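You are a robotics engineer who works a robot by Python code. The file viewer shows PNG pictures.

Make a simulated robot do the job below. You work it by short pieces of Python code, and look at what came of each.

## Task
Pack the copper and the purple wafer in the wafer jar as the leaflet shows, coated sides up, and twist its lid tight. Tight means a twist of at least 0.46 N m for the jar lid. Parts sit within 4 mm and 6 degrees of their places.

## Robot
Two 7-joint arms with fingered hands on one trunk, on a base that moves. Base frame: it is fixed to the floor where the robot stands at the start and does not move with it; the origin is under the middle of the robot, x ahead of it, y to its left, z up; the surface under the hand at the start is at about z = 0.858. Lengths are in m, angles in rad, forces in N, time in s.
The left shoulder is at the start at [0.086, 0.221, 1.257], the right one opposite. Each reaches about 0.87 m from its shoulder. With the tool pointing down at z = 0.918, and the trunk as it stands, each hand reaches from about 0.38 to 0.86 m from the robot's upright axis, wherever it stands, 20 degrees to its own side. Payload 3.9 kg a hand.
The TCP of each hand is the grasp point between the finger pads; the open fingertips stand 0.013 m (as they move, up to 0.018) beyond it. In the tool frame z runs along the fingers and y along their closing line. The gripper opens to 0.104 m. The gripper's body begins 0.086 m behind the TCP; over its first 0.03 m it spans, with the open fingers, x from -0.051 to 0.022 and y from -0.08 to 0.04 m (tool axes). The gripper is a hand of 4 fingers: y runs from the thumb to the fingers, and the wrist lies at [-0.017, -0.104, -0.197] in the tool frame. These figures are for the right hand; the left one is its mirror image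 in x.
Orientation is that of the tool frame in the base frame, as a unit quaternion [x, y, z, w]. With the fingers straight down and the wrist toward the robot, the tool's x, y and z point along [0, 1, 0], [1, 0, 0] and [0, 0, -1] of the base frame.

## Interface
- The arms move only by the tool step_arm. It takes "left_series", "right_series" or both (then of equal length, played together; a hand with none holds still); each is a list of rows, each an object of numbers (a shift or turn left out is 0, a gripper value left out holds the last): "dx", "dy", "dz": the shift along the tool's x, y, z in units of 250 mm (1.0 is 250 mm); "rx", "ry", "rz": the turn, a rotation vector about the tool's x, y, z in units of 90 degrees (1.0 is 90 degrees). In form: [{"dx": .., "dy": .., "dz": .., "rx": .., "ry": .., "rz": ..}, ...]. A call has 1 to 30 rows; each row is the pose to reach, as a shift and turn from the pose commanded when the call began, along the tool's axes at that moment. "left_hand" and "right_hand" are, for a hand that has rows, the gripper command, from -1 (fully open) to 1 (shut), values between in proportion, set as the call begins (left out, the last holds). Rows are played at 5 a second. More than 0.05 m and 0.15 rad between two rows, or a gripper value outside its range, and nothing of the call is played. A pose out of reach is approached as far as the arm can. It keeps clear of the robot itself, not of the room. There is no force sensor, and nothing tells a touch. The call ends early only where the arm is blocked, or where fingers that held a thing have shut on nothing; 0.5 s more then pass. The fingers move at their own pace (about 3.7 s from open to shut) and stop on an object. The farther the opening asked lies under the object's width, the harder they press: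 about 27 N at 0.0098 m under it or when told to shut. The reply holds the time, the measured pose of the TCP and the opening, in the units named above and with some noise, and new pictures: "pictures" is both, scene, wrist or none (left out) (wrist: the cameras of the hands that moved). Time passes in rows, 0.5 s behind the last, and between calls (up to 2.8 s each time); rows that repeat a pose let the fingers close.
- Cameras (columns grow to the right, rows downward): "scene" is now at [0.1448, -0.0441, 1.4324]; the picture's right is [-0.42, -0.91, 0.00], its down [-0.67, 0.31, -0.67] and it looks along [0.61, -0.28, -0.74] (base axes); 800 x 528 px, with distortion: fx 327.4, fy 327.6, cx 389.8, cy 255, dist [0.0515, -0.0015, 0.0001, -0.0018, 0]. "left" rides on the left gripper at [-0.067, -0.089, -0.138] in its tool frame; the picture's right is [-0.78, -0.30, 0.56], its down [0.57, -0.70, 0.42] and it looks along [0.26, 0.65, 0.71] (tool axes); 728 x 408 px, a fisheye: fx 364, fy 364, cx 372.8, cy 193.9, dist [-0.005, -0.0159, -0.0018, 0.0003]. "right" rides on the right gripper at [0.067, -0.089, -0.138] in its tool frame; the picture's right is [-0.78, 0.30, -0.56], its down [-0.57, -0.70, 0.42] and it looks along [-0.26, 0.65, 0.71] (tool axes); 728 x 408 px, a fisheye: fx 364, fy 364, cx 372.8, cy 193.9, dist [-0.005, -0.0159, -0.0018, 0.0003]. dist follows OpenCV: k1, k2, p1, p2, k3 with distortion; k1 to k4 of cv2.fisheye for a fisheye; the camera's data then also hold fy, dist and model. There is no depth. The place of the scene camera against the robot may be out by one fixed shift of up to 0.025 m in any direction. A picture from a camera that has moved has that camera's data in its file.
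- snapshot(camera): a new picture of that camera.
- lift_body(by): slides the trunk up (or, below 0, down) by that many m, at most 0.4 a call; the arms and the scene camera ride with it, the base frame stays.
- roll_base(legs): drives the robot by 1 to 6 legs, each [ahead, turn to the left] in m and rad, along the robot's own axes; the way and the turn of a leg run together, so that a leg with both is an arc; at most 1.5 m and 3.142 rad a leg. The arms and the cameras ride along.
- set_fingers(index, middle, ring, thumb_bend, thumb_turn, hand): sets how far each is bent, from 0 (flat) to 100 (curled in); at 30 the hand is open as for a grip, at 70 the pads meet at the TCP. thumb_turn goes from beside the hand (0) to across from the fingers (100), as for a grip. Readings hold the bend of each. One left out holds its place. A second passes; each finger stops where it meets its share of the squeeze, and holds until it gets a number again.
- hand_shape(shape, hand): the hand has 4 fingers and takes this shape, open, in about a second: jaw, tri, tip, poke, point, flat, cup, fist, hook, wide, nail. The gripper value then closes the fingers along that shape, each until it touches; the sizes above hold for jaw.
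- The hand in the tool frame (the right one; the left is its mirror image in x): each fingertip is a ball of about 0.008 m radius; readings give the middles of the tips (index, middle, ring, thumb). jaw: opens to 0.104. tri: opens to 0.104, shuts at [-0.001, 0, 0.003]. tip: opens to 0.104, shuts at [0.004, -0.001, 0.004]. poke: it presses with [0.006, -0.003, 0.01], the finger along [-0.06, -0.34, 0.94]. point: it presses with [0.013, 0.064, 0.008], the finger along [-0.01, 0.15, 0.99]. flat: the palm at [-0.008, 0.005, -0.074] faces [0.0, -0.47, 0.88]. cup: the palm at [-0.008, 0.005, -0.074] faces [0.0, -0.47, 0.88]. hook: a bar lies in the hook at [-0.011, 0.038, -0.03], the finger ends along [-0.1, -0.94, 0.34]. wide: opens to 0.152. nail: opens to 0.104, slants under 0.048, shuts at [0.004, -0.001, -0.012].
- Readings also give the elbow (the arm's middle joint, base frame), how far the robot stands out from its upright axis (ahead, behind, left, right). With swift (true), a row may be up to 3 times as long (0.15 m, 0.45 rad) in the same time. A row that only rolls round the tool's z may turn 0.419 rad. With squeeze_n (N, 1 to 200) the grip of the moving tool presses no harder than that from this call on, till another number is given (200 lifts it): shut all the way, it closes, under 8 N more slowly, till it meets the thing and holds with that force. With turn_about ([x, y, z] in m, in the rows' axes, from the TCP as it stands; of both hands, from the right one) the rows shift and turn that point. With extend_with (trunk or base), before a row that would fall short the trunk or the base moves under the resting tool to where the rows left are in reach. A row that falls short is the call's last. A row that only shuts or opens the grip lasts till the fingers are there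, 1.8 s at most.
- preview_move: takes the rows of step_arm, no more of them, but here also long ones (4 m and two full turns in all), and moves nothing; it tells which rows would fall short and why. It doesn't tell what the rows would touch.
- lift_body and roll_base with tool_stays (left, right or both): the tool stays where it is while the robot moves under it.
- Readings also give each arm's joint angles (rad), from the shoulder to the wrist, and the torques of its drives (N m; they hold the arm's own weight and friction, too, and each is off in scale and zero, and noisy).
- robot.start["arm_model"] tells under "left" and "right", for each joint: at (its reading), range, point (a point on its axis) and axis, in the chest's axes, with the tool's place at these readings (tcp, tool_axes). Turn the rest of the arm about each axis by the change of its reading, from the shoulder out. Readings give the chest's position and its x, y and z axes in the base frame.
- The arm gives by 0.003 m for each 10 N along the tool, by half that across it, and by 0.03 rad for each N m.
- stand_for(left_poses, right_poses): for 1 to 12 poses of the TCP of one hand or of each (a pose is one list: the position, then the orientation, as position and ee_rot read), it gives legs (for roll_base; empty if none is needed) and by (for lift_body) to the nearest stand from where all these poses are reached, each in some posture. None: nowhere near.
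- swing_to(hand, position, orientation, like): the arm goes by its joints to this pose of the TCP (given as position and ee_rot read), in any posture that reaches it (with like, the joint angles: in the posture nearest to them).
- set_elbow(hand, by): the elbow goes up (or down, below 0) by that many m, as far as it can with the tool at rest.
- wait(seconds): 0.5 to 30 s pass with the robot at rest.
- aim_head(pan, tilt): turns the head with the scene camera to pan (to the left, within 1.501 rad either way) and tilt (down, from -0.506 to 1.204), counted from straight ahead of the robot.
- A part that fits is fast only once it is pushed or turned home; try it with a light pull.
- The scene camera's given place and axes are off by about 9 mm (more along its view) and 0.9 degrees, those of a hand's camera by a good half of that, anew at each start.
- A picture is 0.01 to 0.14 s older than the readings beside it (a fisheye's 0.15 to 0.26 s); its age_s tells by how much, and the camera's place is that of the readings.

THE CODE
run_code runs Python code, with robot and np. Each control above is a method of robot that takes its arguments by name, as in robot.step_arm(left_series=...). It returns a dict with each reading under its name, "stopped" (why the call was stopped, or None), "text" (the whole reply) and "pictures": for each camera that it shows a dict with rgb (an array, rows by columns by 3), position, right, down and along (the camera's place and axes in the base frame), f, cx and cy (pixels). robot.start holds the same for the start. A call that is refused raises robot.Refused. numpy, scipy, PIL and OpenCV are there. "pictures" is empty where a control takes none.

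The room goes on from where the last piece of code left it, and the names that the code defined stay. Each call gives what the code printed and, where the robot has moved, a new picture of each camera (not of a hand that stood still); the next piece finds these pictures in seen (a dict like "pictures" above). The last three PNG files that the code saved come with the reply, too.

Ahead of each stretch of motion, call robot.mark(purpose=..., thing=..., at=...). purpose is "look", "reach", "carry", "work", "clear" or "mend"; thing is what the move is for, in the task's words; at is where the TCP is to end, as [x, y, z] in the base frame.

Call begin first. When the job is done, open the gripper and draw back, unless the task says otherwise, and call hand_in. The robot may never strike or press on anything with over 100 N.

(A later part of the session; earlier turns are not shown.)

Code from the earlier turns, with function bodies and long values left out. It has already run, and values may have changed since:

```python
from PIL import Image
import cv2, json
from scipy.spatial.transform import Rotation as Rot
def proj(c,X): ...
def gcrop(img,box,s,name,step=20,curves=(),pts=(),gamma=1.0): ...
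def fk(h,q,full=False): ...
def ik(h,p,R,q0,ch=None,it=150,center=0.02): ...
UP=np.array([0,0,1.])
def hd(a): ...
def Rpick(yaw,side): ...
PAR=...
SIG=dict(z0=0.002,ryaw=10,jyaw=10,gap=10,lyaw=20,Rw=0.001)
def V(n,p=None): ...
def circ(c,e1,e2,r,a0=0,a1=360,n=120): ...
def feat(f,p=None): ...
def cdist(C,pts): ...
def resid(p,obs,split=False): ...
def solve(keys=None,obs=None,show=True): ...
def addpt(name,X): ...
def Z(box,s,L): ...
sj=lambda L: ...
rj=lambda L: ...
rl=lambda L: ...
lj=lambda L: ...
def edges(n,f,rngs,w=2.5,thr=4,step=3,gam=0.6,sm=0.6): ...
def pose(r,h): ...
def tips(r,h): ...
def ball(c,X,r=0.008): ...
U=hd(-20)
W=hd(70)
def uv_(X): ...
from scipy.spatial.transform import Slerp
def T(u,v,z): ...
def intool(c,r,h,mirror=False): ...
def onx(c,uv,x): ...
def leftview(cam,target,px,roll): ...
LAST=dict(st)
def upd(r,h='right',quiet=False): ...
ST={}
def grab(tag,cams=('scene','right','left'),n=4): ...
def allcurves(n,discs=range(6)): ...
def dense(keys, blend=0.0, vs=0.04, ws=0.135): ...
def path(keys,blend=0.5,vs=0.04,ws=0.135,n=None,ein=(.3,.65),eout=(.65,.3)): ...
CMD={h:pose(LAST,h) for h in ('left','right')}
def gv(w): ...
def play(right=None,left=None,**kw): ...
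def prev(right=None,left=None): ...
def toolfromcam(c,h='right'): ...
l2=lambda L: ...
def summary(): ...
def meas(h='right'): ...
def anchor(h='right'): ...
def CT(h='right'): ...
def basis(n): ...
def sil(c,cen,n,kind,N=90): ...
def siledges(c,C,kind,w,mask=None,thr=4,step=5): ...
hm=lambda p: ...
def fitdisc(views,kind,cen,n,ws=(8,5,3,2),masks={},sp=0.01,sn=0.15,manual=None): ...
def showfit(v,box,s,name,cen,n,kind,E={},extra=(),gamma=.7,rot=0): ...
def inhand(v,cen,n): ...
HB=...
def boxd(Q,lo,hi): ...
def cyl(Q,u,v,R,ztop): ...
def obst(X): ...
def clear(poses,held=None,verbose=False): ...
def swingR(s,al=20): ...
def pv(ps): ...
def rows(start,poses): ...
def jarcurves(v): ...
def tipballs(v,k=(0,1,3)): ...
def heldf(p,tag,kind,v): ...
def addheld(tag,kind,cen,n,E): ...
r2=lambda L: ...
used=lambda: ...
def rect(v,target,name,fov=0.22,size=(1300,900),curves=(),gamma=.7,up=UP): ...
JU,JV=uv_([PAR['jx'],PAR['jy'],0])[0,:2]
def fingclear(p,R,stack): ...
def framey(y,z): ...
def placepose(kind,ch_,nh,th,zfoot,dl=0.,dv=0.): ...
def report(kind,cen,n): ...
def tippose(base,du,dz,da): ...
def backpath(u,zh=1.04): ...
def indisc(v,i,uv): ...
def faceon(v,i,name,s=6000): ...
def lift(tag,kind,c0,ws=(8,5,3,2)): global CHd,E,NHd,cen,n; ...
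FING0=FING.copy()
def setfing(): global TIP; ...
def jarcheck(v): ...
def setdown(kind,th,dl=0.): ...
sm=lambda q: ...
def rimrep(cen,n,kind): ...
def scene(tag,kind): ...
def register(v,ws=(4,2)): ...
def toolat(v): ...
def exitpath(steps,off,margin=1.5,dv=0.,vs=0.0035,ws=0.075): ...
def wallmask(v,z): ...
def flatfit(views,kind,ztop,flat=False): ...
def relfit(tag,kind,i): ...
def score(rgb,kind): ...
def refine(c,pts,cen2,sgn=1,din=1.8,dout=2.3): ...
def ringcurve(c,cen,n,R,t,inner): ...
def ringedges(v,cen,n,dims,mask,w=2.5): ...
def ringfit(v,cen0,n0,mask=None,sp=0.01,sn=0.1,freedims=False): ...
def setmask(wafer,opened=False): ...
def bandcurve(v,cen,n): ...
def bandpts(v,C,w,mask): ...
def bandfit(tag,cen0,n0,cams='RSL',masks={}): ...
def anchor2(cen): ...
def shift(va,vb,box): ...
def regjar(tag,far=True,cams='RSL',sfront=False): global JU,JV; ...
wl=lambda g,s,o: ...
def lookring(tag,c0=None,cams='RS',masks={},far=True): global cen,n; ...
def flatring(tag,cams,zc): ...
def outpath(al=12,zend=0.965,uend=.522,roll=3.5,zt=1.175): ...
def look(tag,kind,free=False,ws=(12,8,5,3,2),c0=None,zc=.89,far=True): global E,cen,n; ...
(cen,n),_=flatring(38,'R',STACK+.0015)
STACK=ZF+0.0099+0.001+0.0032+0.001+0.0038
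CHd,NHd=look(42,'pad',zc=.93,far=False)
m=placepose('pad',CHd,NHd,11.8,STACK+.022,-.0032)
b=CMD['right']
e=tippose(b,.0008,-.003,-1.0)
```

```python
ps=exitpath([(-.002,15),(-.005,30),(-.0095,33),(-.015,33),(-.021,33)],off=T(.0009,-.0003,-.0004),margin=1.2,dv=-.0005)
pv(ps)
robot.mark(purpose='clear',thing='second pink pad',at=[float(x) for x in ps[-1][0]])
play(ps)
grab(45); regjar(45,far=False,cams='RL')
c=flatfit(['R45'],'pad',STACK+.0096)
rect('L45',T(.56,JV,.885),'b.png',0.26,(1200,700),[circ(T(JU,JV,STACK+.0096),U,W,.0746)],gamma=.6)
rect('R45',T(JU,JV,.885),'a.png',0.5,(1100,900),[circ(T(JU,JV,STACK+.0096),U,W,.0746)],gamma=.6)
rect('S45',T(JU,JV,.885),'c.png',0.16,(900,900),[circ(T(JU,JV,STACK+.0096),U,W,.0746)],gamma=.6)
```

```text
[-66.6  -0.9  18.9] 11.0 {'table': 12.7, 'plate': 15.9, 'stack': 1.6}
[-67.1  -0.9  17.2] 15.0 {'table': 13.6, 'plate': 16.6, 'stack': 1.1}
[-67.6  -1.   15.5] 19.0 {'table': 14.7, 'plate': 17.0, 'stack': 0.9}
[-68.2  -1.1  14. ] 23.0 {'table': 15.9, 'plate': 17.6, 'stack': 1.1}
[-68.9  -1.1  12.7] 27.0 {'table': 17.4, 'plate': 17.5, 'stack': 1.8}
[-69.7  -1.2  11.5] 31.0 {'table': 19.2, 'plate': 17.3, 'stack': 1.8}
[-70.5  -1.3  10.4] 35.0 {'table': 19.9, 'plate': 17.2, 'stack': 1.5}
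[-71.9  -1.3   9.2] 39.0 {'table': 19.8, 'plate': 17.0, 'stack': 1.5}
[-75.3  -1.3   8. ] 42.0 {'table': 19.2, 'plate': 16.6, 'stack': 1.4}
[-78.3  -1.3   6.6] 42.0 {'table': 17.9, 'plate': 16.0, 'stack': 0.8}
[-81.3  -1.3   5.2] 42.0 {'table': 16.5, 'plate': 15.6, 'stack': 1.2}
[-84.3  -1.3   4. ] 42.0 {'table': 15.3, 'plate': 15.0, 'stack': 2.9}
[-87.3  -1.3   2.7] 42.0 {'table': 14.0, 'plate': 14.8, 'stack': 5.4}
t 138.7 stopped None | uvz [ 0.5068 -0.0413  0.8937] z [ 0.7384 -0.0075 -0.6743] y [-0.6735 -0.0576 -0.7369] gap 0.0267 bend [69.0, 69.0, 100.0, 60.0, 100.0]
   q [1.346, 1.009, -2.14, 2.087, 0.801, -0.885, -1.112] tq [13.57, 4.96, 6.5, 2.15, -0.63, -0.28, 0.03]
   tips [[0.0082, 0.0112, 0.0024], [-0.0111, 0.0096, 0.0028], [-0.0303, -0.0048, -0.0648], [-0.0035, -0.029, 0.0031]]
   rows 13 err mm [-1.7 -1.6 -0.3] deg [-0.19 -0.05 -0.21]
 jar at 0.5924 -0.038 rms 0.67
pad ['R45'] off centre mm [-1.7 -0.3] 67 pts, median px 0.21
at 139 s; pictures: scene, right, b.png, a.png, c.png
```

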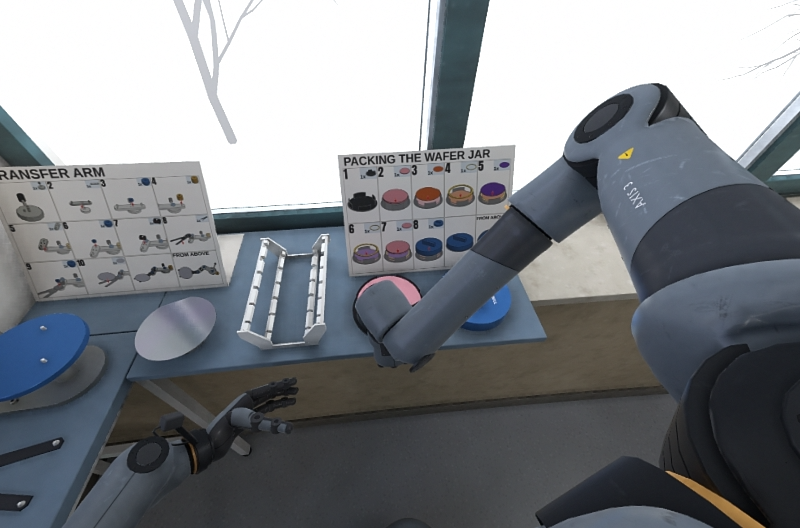

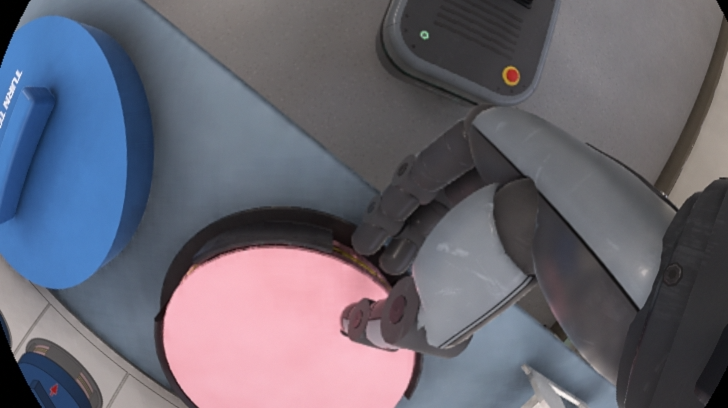

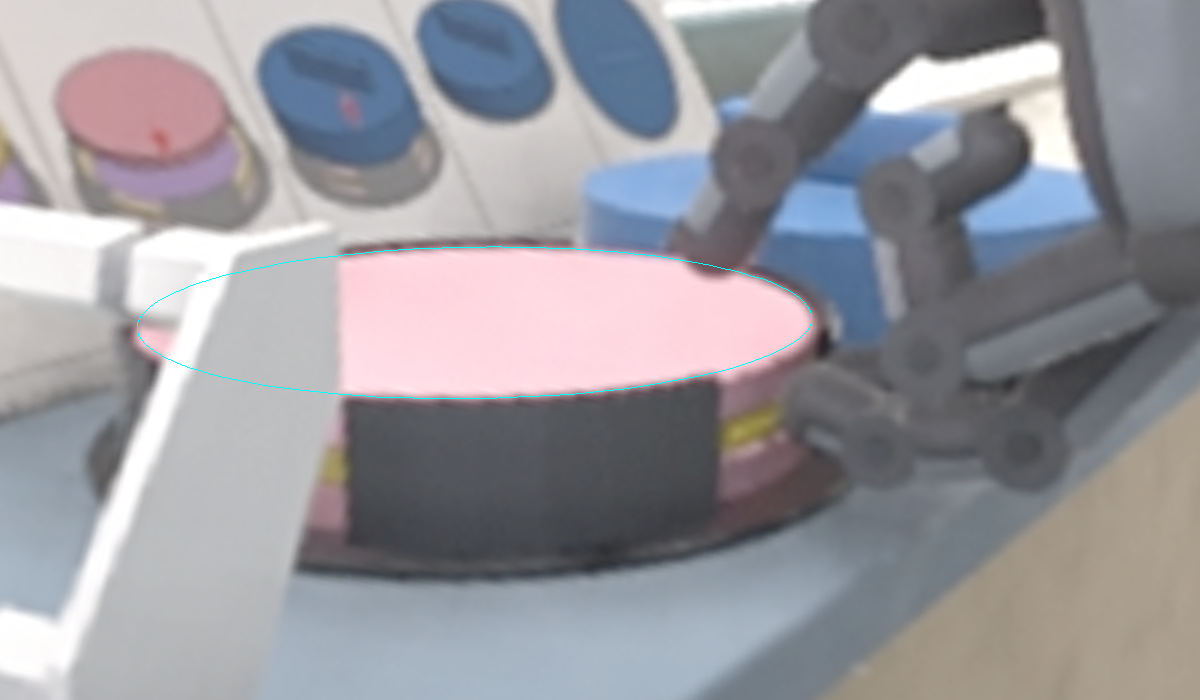

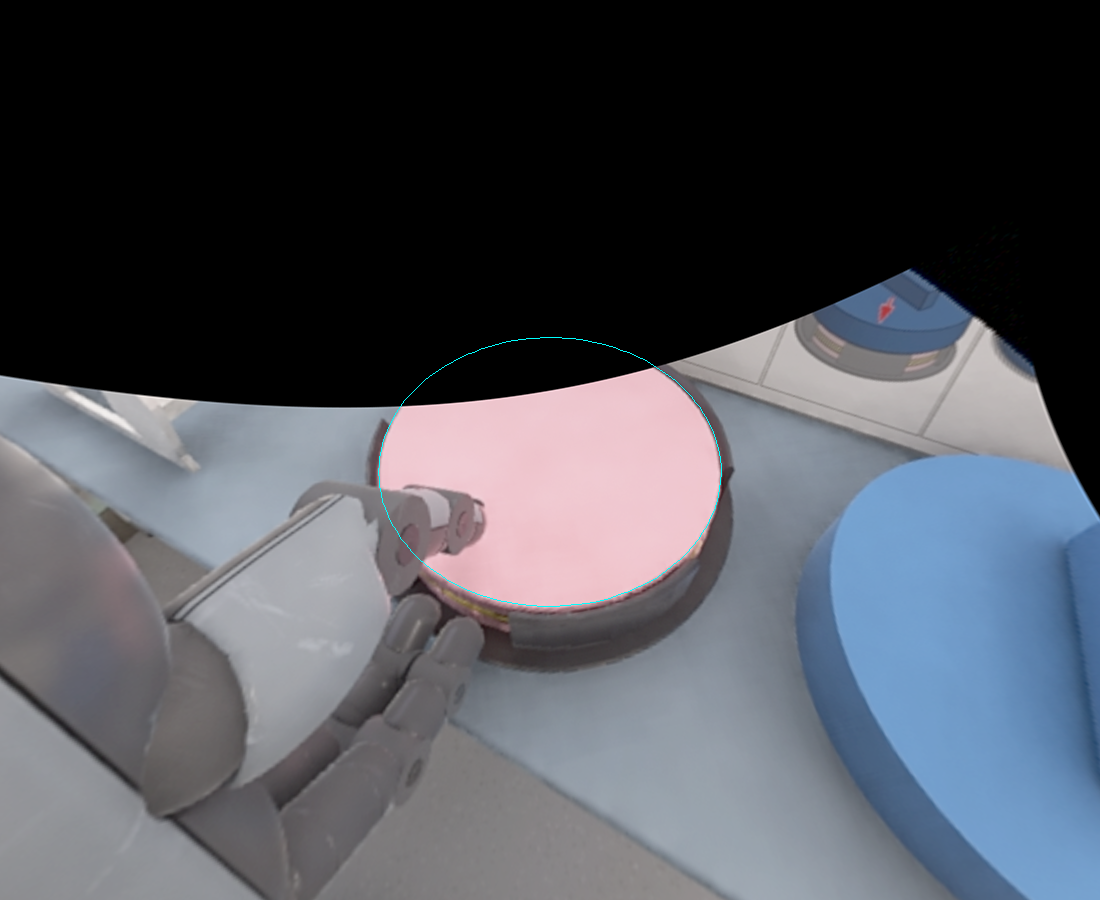

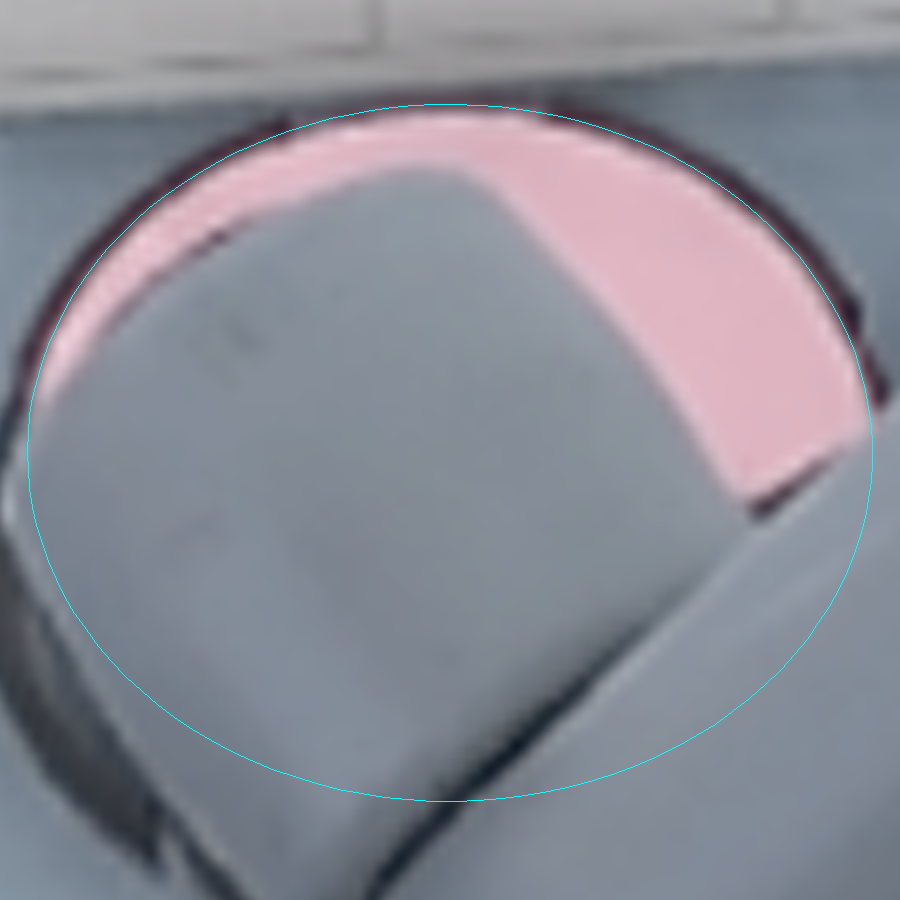

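```python
print({k:round(v,4) for k,v in PAR.items() if not (k[0] in 'RSL' and k[1].isdigit())})
# leaflet plane rectified
def leaf(view,v0,v1,s0,s1,name,px=4000):
    d=T(.817-.697,0,1.105-.8588); d/=np.linalg.norm(d)
    vv=np.arange(v0,v1,-1/px); ss=np.arange(s1,s0,-1/px)
    P=T(.697,0,.8588)[None,None]+ss[:,None,None]*d+vv[None,:,None]*W
    c=V(view); q=proj(c,P.reshape(-1,3)).reshape(len(ss),len(vv),2).astype(np.float32)
    im=cv2.remap(np.asarray(c['rgb']).astype(np.float32),q[...,0],q[...,1],cv2.INTER_CUBIC)
    im=255*(np.clip(im,0,255)/255)**.6
    Image.fromarray(im.astype(np.uint8)).save(name)
leaf('R44',-.08,-.38,0,.15,'a.png')
```

```text
{'z0': np.float64(0.8588), 'rx': np.float64(0.5701), 'ry': np.float64(-0.0089), 'ryaw': np.float64(-20.4335), 'pitch': np.float64(0.0441), 'Rw': np.float64(0.075), 'Rp': np.float64(0.0746), 'Rr': np.float64(0.0744), 'Rri': np.float64(0.0667), 'tp': np.float64(0.0095), 'tr': np.float64(0.0035), 'jx': np.float64(0.5437), 'jy': np.float64(-0.2383), 'Rf': np.float64(0.0876), 'tf': np.float64(0.0026), 'Ri': np.float64(0.077), 'tw': np.float64(0.0022), 'hw': np.float64(0.0323), 'jyaw': np.float64(-20.2063), 'gap': np.float64(18.1768), 'lx': np.float64(0.4766), 'ly': np.float64(-0.4297), 'Rl': np.float64(0.0845), 'hl': np.float64(0.0323), 'lyaw': np.float64(-20.3927), 'bl': np.float64(0.043), 'bw': np.float64(0.0076), 'bh': np.float64(0.0223), 'dz0': np.float64(0.9455), 'du0': np.float64(0.0003), 'dv0': np.float64(0.0), 'ln0': np.float64(0.5731), 'dz1': np.float64(0.9445), 'du1': np.float64(-0.0003), 'dv1': np.float64(-0.0), 'ln1': np.float64(-0.2902), 'dz2': np.float64(0.9459), 'du2': np.float64(0.0), 'dv2': np.float64(-0.0002), 'ln2': np.float64(-0.0798), 'dz3': np.float64(0.9465), 'du3': np.float64(-0.0003), 'dv3': np.float64(-0.0002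), 'ln3': np.float64(-0.4017), 'dz4': np.float64(0.9455), 'du4': np.float64(0.0003), 'dv4': np.float64(0.0001), 'ln4': np.float64(-0.0088), 'dz5': np.float64(0.9454), 'du5': np.float64(-0.0), 'dv5': np.float64(0.0003), 'ln5': np.float64(0.1323), 'scene0': np.float64(0.0059), 'scene1': np.float64(-0.001), 'scene2': np.float64(0.0065), 'scene3': np.float64(0.0037), 'scene4': np.float64(0.0071), 'scene5': np.float64(0.0113), 'right0': np.float64(0.0001), 'right1': np.float64(0.0007), 'right2': np.float64(-0.0016), 'right3': np.float64(0.0012), 'right4': np.float64(0.0045), 'right5': np.float64(-0.0028), 'left0': np.float64(-0.0044), 'left1': np.float64(-0.0027), 'left2': np.float64(0.0016), 'left3': np.float64(-0.0044), 'left4': np.float64(0.0119), 'left5': np.float64(-0.0028), 'lfBL_x': np.float64(0.6752), 'lfBL_y': np.float64(-0.1865), 'lfBL_z': np.float64(0.8607), 'lfBR_x': np.float64(0.5302), 'lfBR_y': np.float64(-0.5821), 'lfBR_z': np.float64(0.8598), 'rkFL_x': np.float64(0.58), 'rkFL_y': np.float64(0.0792), 'rkFL_z': np.float64(0.939), 'h5_x': np.float64(0.5411), 'h5_y': np.float64(-0.2373), 'h5_z': np.float64(0.9612), 'h5_a': np.float64(-0.0011), 'h5_b': np.float64(-0.004)}
at 139 s; pictures: a.png
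```

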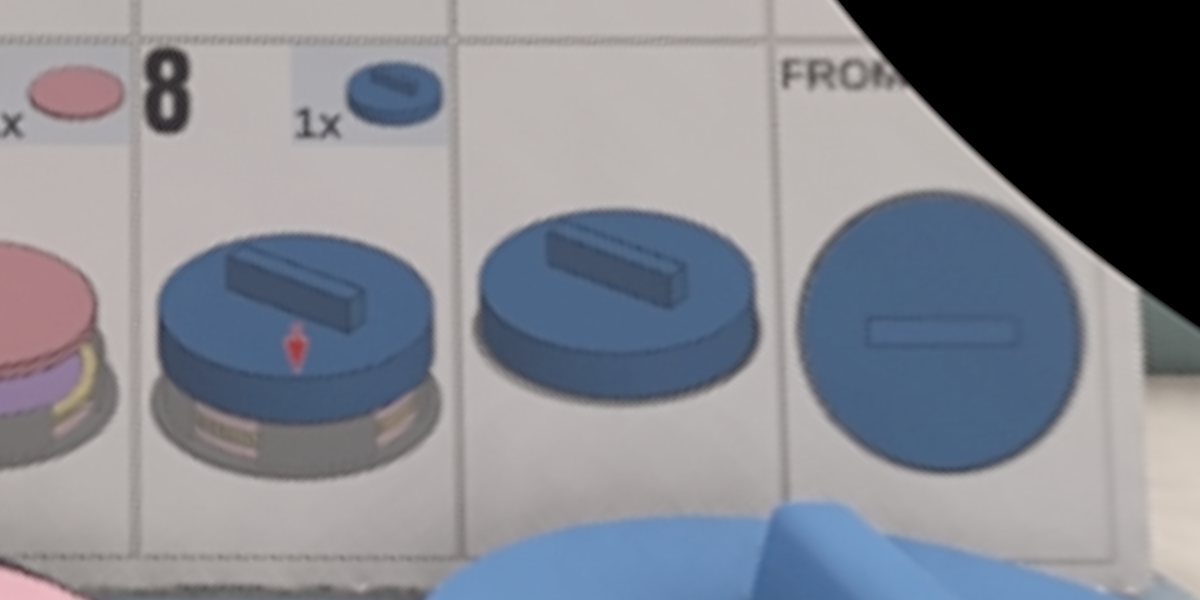

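```python
CH=np.array(LAST['chest position']); LU,LV=uv_([PAR['lx'],PAR['ly'],0])[0,:2]
q0=np.array(LAST['right_joint angles'])
for nm,(u,v) in (('lid',(LU,LV)),('jar',(JU,JV))):
  for dz in (0,):
    print(nm,dz)
    q,e,m=ik('right',T(u,v,.904),Rpick(70,0),q0,CH+UP*dz); qs={70:(q,e,m)}
    for sg in (1,-1):
        qq=q
        for a in range(70+sg*30,70+sg*211,sg*30):
            qq,e,m=ik('right',T(u,v,.904),Rpick(a,0),qq,CH+UP*dz); qs[a]=(qq,e,m)
    for a in sorted(qs)[::-1]: print(a,qs[a][0].round(2),round(qs[a][1],4),round(qs[a][2],2),'elbow',uv_(fk('right',qs[a][0],True)[2][3]+CH)[0].round(2))
print(HB.round(3)); print(FING0.round(4))
```

```text
lid 0
280 [ 1.75  1.05 -2.55  1.94  1.   -0.84 -2.98] 0.194 0.02 elbow [ 0.43 -0.26  1.44]
250 [ 1.57  1.04 -2.45  1.75  1.42 -1.09 -2.98] 0.1015 0.02 elbow [ 0.43 -0.26  1.4 ]
220 [ 1.16  1.12 -1.8   1.52  1.53 -1.49 -2.98] 0.0597 0.02 elbow [ 0.42 -0.31  1.33]
190 [ 0.98  1.06 -1.47  1.27  1.69 -1.64 -2.93] 0.0001 0.07 elbow [ 0.41 -0.31  1.29]
160 [ 0.87  1.03 -1.23  1.09  1.83 -1.68 -2.63] 0.0 0.33 elbow [ 0.4  -0.31  1.27]
130 [ 0.69  1.06 -0.92  1.07  1.88 -1.63 -2.26] 0.0 0.38 elbow [ 0.38 -0.33  1.25]
100 [ 0.41  1.08 -0.54  1.22  1.84 -1.47 -1.83] 0.0 0.54 elbow [ 0.34 -0.37  1.23]
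70 [ 0.19  1.2  -0.44  1.44  1.89 -1.09 -1.39] 0.0 0.92 elbow [ 0.29 -0.41  1.24]
40 [-0.08  1.2  -0.28  1.7   1.59 -0.75 -0.74] 0.0 0.82 elbow [ 0.24 -0.43  1.23]
10 [-0.23  1.19 -0.32  1.85  0.84 -0.56  0.29] 0.0 0.66 elbow [ 0.21 -0.44  1.23]
-20 [-0.26  0.89 -0.23  1.89  0.28 -0.9   0.89] 0.0 0.63 elbow [ 0.18 -0.41  1.16]
-50 [-0.17  0.62 -0.2   1.84 -0.05 -1.27  1.25] 0.0 0.68 elbow [ 0.18 -0.35  1.11]
-80 [ 0.01  0.17  0.02  1.65 -0.46 -1.53  1.37] 0.0 0.47 elbow [ 0.19 -0.22  1.06]
-110 [ 0.28 -0.09  0.35  1.4  -0.81 -1.67  1.63] 0.0 0.31 elbow [ 0.24 -0.13  1.08]
-140 [ 0.71 -0.24  1.01  1.11 -1.24 -1.68  1.94] 0.0 0.16 elbow [ 0.3  -0.06  1.14]
jar 0
280 [ 1.76  0.5  -2.54  1.72  1.48 -0.95 -2.98] 0.1114 0.02 elbow [ 0.44 -0.1   1.41]
250 [ 1.41  0.67 -2.01  1.48  1.52 -1.44 -2.98] 0.0795 0.02 elbow [ 0.45 -0.17  1.33]
220 [ 1.22  0.63 -1.67  1.21  1.62 -1.66 -2.98] 0.01 0.02 elbow [ 0.44 -0.17  1.28]
190 [ 1.14  0.6  -1.48  0.99  1.76 -1.72 -2.73] 0.0001 0.28 elbow [ 0.43 -0.17  1.26]
160 [ 1.04  0.65 -1.25  0.94  1.83 -1.68 -2.36] 0.0 0.33 elbow [ 0.43 -0.19  1.25]
130 [ 0.86  0.76 -1.    1.1   1.82 -1.52 -1.93] 0.0 0.48 elbow [ 0.41 -0.25  1.23]
100 [ 0.63  0.87 -0.77  1.35  1.73 -1.28 -1.45] 0.0 0.73 elbow [ 0.38 -0.3   1.21]
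70 [ 0.6   1.1  -0.96  1.62  1.71 -0.78 -0.9 ] 0.0 0.89 elbow [ 0.36 -0.35  1.24]
40 [ 0.44  1.14 -0.97  1.82  1.01 -0.56  0.09] 0.0 0.7 elbow [ 0.33 -0.38  1.23]
10 [ 0.22  0.95 -0.77  1.86  0.37 -0.82  0.81] 0.0 0.65 elbow [ 0.29 -0.37  1.17]
-20 [ 0.17  0.72 -0.71  1.82  0.05 -1.2   1.24] 0.0 0.69 elbow [ 0.27 -0.33  1.13]
-50 [ 0.14  0.3  -0.49  1.65 -0.31 -1.52  1.41] 0.0 0.49 elbow [ 0.23 -0.23  1.07]
-80 [ 0.25 -0.06 -0.23  1.38 -0.63 -1.7   1.65] 0.0 0.31 elbow [ 0.23 -0.13  1.07]
-110 [ 0.47 -0.23  0.07  1.1  -0.78 -1.85  2.02] 0.0 0.16 elbow [ 0.26 -0.06  1.11]
-140 [ 0.84 -0.36  0.8   0.79 -1.12 -1.85  2.4 ] 0.0 0.04 elbow [ 0.3  -0.01  1.17]
[[ 0.     0.     0.     0.02 ]
 [ 0.     0.025 -0.03   0.02 ]
 [-0.03   0.02  -0.03   0.02 ]
 [ 0.    -0.03  -0.03   0.02 ]
 [-0.012  0.    -0.085  0.04 ]
 [-0.015 -0.05  -0.13   0.045]
 [-0.017 -0.104 -0.197  0.045]
 [ 0.067 -0.089 -0.138  0.025]
 [-0.017 -0.137 -0.241  0.05 ]]
[[-0.011   0.0088  0.004   0.0065]
 [-0.011   0.0155 -0.0003  0.0065]
 [-0.011   0.022  -0.0045  0.0067]
 [-0.011   0.0283 -0.017   0.0075]
 [-0.011   0.0345 -0.029   0.01  ]
 [ 0.008   0.0088  0.004   0.0065]
 [ 0.008   0.0155 -0.0003  0.0065]
 [ 0.008   0.022  -0.0045  0.0067]
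 [ 0.008   0.0283 -0.017   0.0075]
 [ 0.008   0.0345 -0.029   0.01  ]]
at 139 s; pictures: none, as the robot has not moved
```

```python
b=CMD['right']; RL=Rpick(PAR['lyaw']+90,0)
print(uv_(RL.T))
GX=.004   # lid axis sits this far toward the ring finger from the TCP
pg=T(LU,LV,.9058)+RL[:,0]*GX
sl=Slerp([0,1],Rot.from_matrix([b[1],RL]))
keys=[b,(b[0]+T(-.010,0,.03),sl(.05).as_matrix()),(T(.525,-.10,.965),sl(.45).as_matrix()),(pg+UP*.045,RL)]
ps=path(keys,blend=.7,vs=.03); clear(ps,verbose=True); print(pv(ps))
for p,R in ps[:5]: print(fingclear(p,R,.891), 'thumb z',(p+R@np.array([-.003,-.029,.003]))[2]-.008)
```

```text
[[-1.      0.0069 -0.    ]
 [ 0.0069  1.      0.    ]
 [ 0.      0.     -1.    ]]
0 [ 0.506 -0.04   0.902] {'rack': 98, 'table': 23, 'discs': 950, 'leaflet': 175, 'jar': -8, 'lid': 112, 'left': 104}
1 [ 0.502 -0.043  0.919] {'rack': 99, 'table': 40, 'discs': 950, 'leaflet': 183, 'jar': 8, 'lid': 111, 'left': 109}
2 [ 0.504 -0.052  0.932] {'rack': 103, 'table': 53, 'discs': 950, 'leaflet': 185, 'jar': 21, 'lid': 103, 'left': 122}
3 [ 0.509 -0.063  0.94 ] {'rack': 109, 'table': 61, 'discs': 950, 'leaflet': 184, 'jar': 28, 'lid': 93, 'left': 137}
4 [ 0.514 -0.074  0.947] {'rack': 118, 'table': 68, 'discs': 950, 'leaflet': 183, 'jar': 36, 'lid': 83, 'left': 152}
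5 [ 0.518 -0.085  0.955] {'rack': 128, 'table': 75, 'discs': 950, 'leaflet': 182, 'jar': 43, 'lid': 75, 'left': 169}
6 [ 0.524 -0.097  0.961] {'rack': 141, 'table': 82, 'discs': 950, 'leaflet': 180, 'jar': 50, 'lid': 67, 'left': 186}
7 [ 0.531 -0.112  0.963] {'rack': 157, 'table': 84, 'discs': 950, 'leaflet': 174, 'jar': 53, 'lid': 55, 'left': 206}
8 [ 0.539 -0.13   0.962] {'rack': 176, 'table': 83, 'discs': 950, 'leaflet': 166, 'jar': 54, 'lid': 41, 'left': 227}
9 [ 0.548 -0.149  0.96 ] {'rack': 196, 'table': 81, 'discs': 950, 'leaflet': 158, 'jar': 58, 'lid': 29, 'left': 247}
10 [ 0.557 -0.167  0.958] {'rack': 216, 'table': 79, 'discs': 950, 'leaflet': 149, 'jar': 65, 'lid': 25, 'left': 267}
11 [ 0.565 -0.186  0.956] {'rack': 237, 'table': 77, 'discs': 950, 'leaflet': 138, 'jar': 75, 'lid': 23, 'left': 287}
12 [ 0.574 -0.204  0.954] {'rack': 259, 'table': 75, 'discs': 950, 'leaflet': 125, 'jar': 87, 'lid': 21, 'left': 309}
13 [ 0.583 -0.223  0.953] {'rack': 279, 'table': 73, 'discs': 950, 'leaflet': 113, 'jar': 99, 'lid': 19, 'left': 331}
14 [ 0.588 -0.235  0.951] {'rack': 292, 'table': 72, 'discs': 950, 'leaflet': 105, 'jar': 108, 'lid': 18, 'left': 345}
15 [ 0.591 -0.241  0.951] {'rack': 298, 'table': 72, 'discs': 950, 'leaflet': 102, 'jar': 112, 'lid': 17, 'left': 352}
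clearance mm,row {'rack': (98, 0), 'table': (23, 0), 'discs': (950, 0), 'leaflet': (102, 15), 'jar': (-8, 0), 'lid': (17, 15), 'left': (104, 0)} rows 16
every row is in reach
{'table': np.float64(22.8), 'plate': np.float64(23.9), 'stack': np.float64(8.2)} thumb z 0.9132878269361709
{'table': np.float64(39.9), 'plate': np.float64(41.1), 'stack': np.float64(18.9)} thumb z 0.9294994283763939
{'table': np.float64(53.6), 'plate': np.float64(53.9), 'stack': np.float64(28.7)} thumb z 0.9414246986704802
{'table': np.float64(62.3), 'plate': np.float64(61.6), 'stack': np.float64(35.3)} thumb z 0.9480412977934465
{'table': np.float64(70.8), 'plate': np.float64(69.2), 'stack': np.float64(42.6)} thumb z 0.9540683967483136
at 139 s; pictures: scene
```

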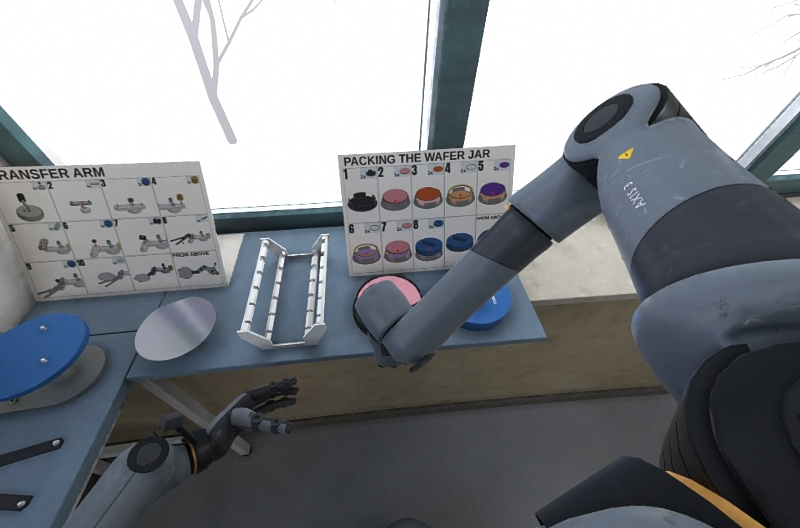

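```python
robot.mark(purpose='reach',thing='jar lid',at=[float(x) for x in pg])
play(ps,right_hand=-1,squeeze_n=200)
upd(robot.hand_shape(shape='jaw',hand='right'))
grab(46)
```

```text
t 142.3 stopped None | uvz [ 0.5919 -0.2411  0.9508] z [ 0.  0. -1.] y [0.0128 0.9999 0.    ] gap 0.104 bend [30.0, 30.0, 95.0, 30.0, 98.0]
   q [1.075, 1.541, -1.665, 1.503, 2.628, -0.808, -1.663] tq [12.59, 8.59, 7.25, -1.4, -0.03, -0.05, 0.15]
   tips [[0.0122, 0.059, 0.0028], [-0.0112, 0.0587, 0.0046], [-0.0301, -0.0074, -0.0535], [0.001, -0.0604, 0.0015]]
   rows 16 err mm [ 1.  -0.4 -0. ] deg [ 0.    0.   -0.34]
t 143.2 stopped None | uvz [ 0.5919 -0.2408  0.9504] z [ 0.0016  0.0023 -1.    ] y [0.0108 0.9999 0.0023] gap 0.1036 bend [30.0, 30.0, 37.0, 30.0, 98.0]
   q [1.077, 1.539, -1.665, 1.503, 2.625, -0.806, -1.663] tq [12.52, 8.75, 7.72, -1.36, 0.07, -0.15, 0.11]
   tips [[0.0122, 0.059, 0.0028], [-0.0112, 0.0587, 0.0046], [-0.034, 0.0512, 0.0023], [0.001, -0.0604, 0.0015]]
at 143 s; pictures: scene, right
```

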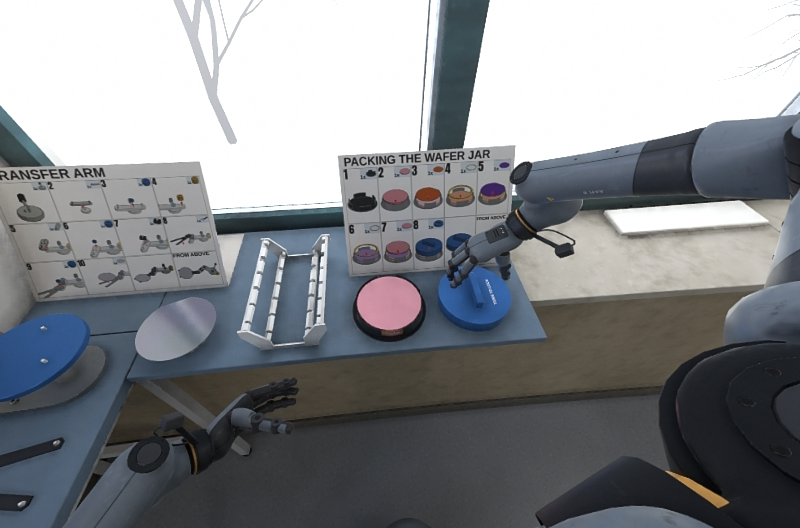

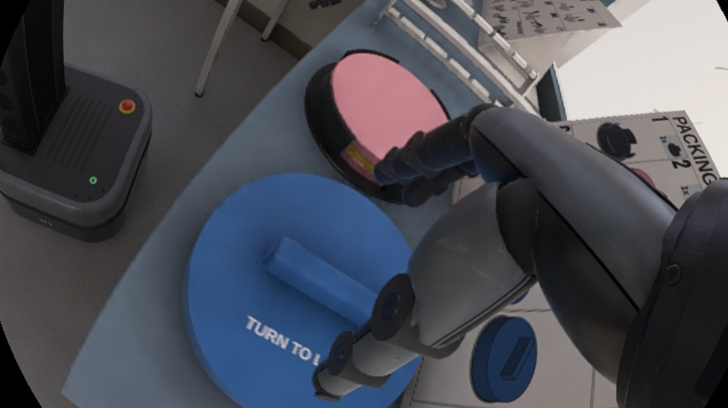

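```python
def barcurves(v,p=None):
    c=V(v,p); g=lambda a,b,t:feat(('bar',a,b,t),p)[0]
    seg=lambda P:proj(c,np.vstack([np.linspace(P[i],P[i+1],8) for i in range(len(P)-1)]))
    return [seg([g(-1,-1,t),g(1,-1,t),g(1,1,t),g(-1,1,t),g(-1,-1,t)]) for t in (1,0)]
vs=['R46','S46','L46']
for v in vs:
    for j in range(6): SIG['%s_%d'%(v,j)]=(0.001 if v[0]=='R' else 0.0005) if j<3 else 0.002
for w in (4,3,2,2):
    ob=[edges('R46',('lid',1),[(95,150),(215,255)],w=w,step=4),edges('R46',('floor',0),[(175,240)],w=w),edges('R46',('wall',0,1),[(202,248),(112,150)],w=2),
        edges('S46',('floor',1),[(85,105),(-105,-80)],step=4,w=2),edges('S46',('floor',0),[(110,250)],step=4,w=2),edges('S46',('lid',0),[(130,210)],step=6,w=2),
        edges('L46',('floor',0),[(100,215)],step=4,w=2),edges('L46',('lid',1),[(-80,-20),(10,100)],step=8,w=2)]
    ob=[(a,b,c_,0.6) for a,b,c_,_ in ob if len(c_)]
    solve(['jx','jy']+['%s_%d'%(v,j) for v in vs for j in range(6)],ob,False)
JU,JV=uv_([PAR['jx'],PAR['jy'],0])[0,:2]; print(JU,JV,[(o[0],o[1],len(r),np.sqrt((r**2).mean()).round(2)) for o,r in zip(ob,resid(PAR,ob,True))])
p,R=toolat('R46'); print('tool-cmd',(uv_(p-CMD['right'][0])[0]*1000).round(1),np.degrees(uv_(Rot.from_matrix(R@RL.T).as_rotvec())[0]).round(2))
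flatfit(['R46','S46'],'pad',STACK+.0096)
c=V('R46'); gcrop(c['rgb'],(160,30,480,408),3.2,'a.png',0,[proj(c,feat(f)) for f in (('lid',1),('lid',0),('floor',0),('wall',1,1))]+barcurves('R46'),gamma=.6)
rect('S46',T(JU,JV,.885),'b.png',0.22,(900,900),gamma=.6)
rect('L46',T(JU,JV,.885),'c.png',0.26,(1200,700),gamma=.6)
def reads(n=40,h='right'):
    L=[robot.snapshot(camera='right') for _ in range(n)]
    A={k:np.array([l[h+'_'+k] for l in L]) for k in ('position','ee_rot','joint angles','joint torques')}
    rr=Rot.from_quat(A['ee_rot']); Rm=rr.mean()
    return dict(p=A['position'].mean(0),R=Rm.as_matrix(),q=A['joint angles'].mean(0),tq=A['joint torques'].mean(0),sp=A['position'].std(0),sR=np.degrees((rr*Rm.inv()).as_rotvec().std(0)),stq=A['joint torques'].std(0),sq=A['joint angles'].std(0),t=(L[0]['clock'],L[-1]['clock']))
print(reads(30))
```

```text
0.5924778903465618 -0.03726002006364558 [('R46', ('lid', 1), 25, np.float64(0.17)), ('R46', ('floor', 0), 22, np.float64(0.17)), ('R46', ('wall', 0, 1), 16, np.float64(0.5)), ('S46', ('floor', 1), 12, np.float64(0.14)), ('S46', ('floor', 0), 36, np.float64(0.18)), ('S46', ('lid', 0), 14, np.float64(0.18)), ('L46', ('floor', 0), 28, np.float64(0.3)), ('L46', ('lid', 1), 18, np.float64(0.45))]
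tool-cmd [-0.2  0.5 -1. ] [ 0.1   0.12 -0.37]
pad ['R46', 'S46'] off centre mm [-0.6 -0.4] 98 pts, median px 0.16
Traceback (most recent call last):
  File "code74", line 25, in <module>
    print(reads(30))
          ~~~~~^^^^
  File "code74", line 22, in reads
    A={k:np.array([l[h+'_'+k] for l in L]) for k in ('position','ee_rot','joint angles','joint torques')}
                   ~^^^^^^^^^
KeyError: 'right_position'
at 143 s; pictures: a.png, b.png, c.png
```

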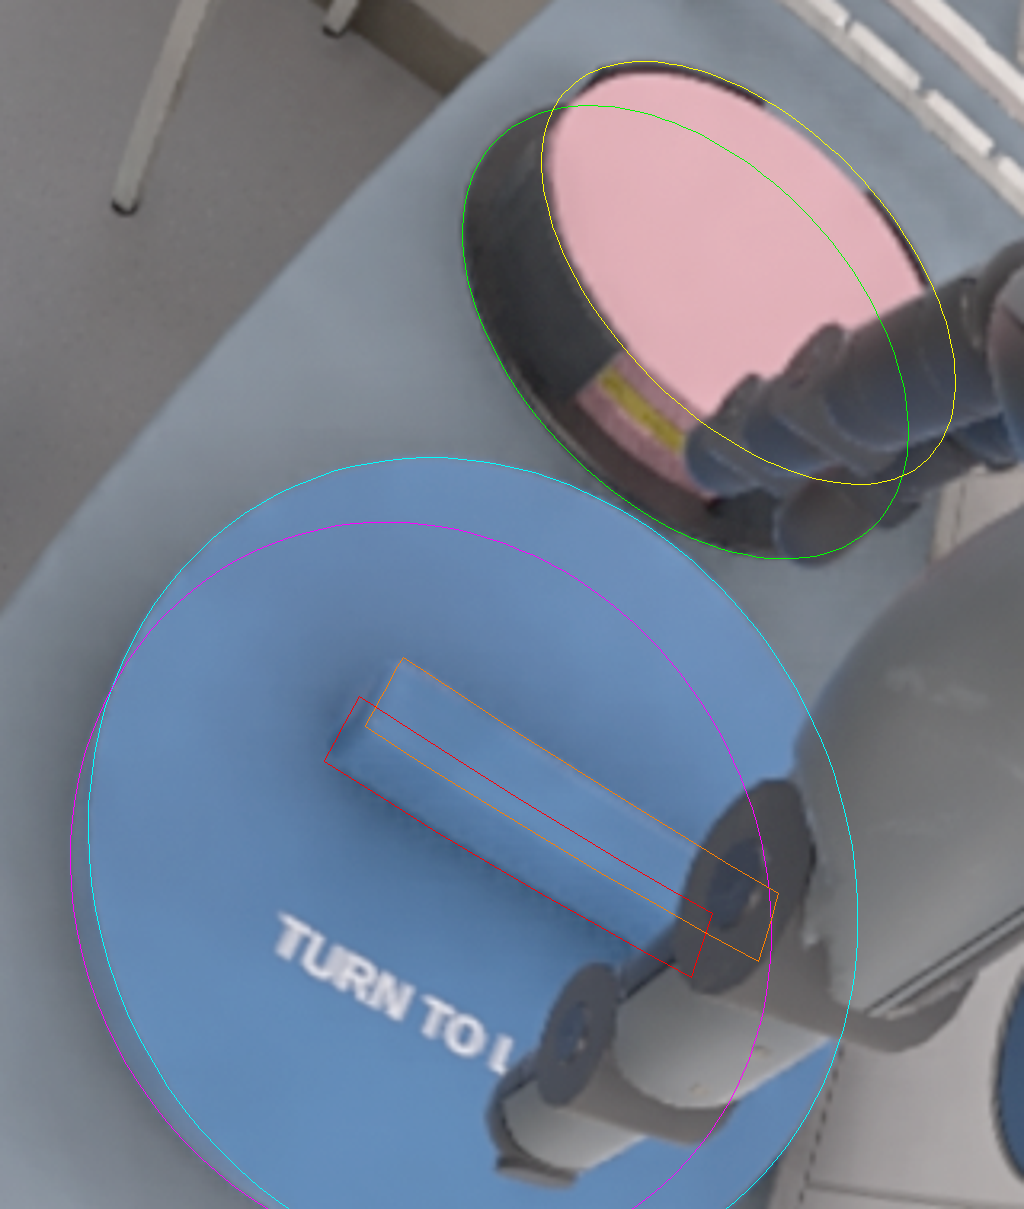

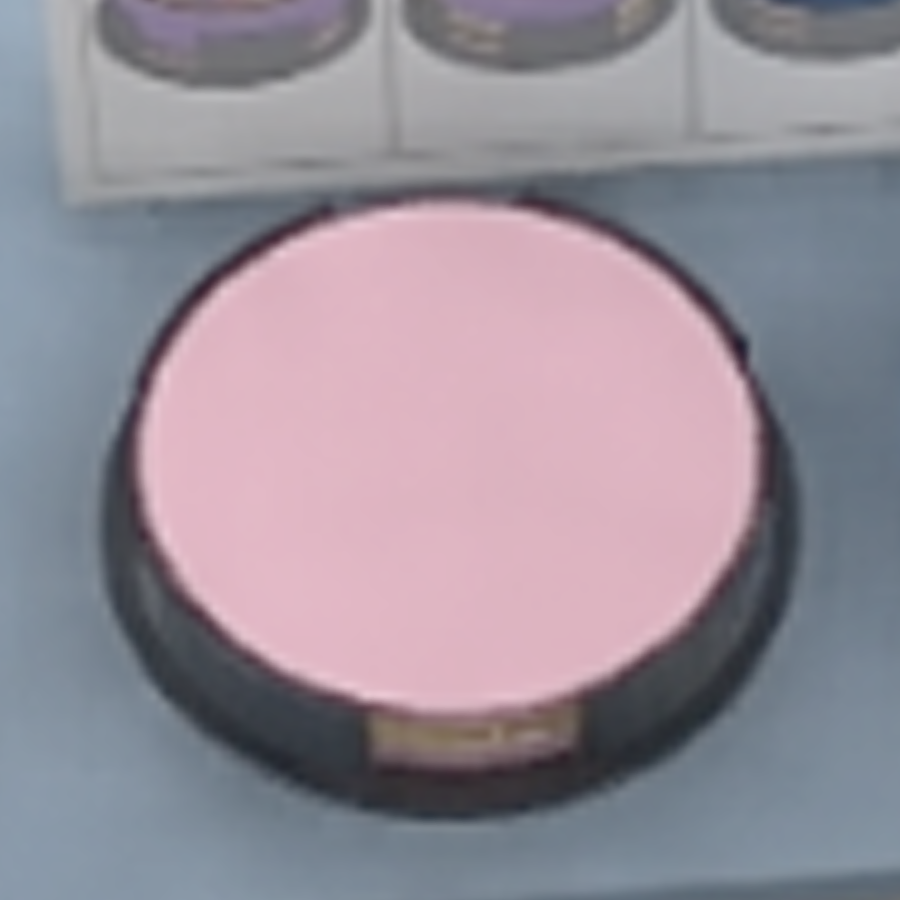

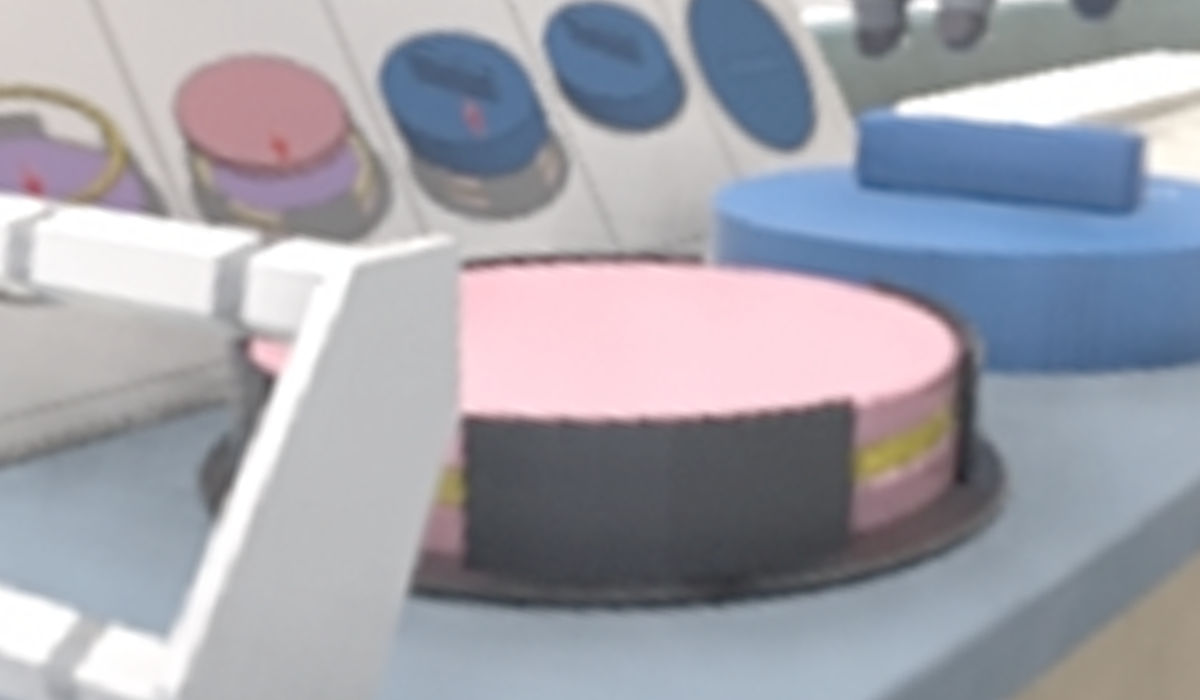

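```python
r=robot.snapshot(camera='right'); print(list(r.keys()), r['text'][:600])
L=[robot.snapshot(camera='right')['pictures']['right'] for _ in range(12)]
for k in ('position','right','down','along'): print(k,np.std([l[k] for l in L],0))
r=robot.preview_move(right_series=[{'dz':0.1}]); print(list(r.keys())); print(r['text'][:1500])
print(len(ST), sorted(ST)[:80])
```

```text
['stopped', 'text', 'taken', 'pictures'] taken
position [0. 0. 0.]
right [0. 0. 0.]
down [0. 0. 0.]
along [0. 0. 0.]
['stopped', 'text', 'every row is in reach', 'right fingertips at the last pose, as now bent (base frame)', 'pictures']
every row is in reach
right fingertips at the last pose, as now bent (base frame): [[0.482, -0.37, 0.921], [0.503, -0.378, 0.92], [0.522, -0.393, 0.922], [0.452, -0.485, 0.923]]
126 ['L1', 'L10', 'L11', 'L12', 'L13', 'L14', 'L15', 'L16', 'L17', 'L2', 'L20', 'L21', 'L22', 'L23', 'L24', 'L25', 'L26', 'L27', 'L28', 'L29', 'L30', 'L31', 'L32', 'L34', 'L35', 'L36', 'L37', 'L38', 'L39', 'L41', 'L42', 'L43', 'L44', 'L45', 'L46', 'L5', 'L6', 'L7', 'L8', 'R1', 'R10', 'R11', 'R12', 'R13', 'R13b', 'R14', 'R15', 'R16', 'R17', 'R18', 'R19', 'R2', 'R20', 'R21', 'R22', 'R23', 'R24', 'R25', 'R26', 'R27', 'R28', 'R29', 'R3', 'R30', 'R31', 'R32', 'R33', 'R34', 'R35', 'R36', 'R37', 'R38', 'R39', 'R4', 'R40', 'R41', 'R42', 'R43', 'R44', 'R45']
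at 143 s; pictures: scene
```

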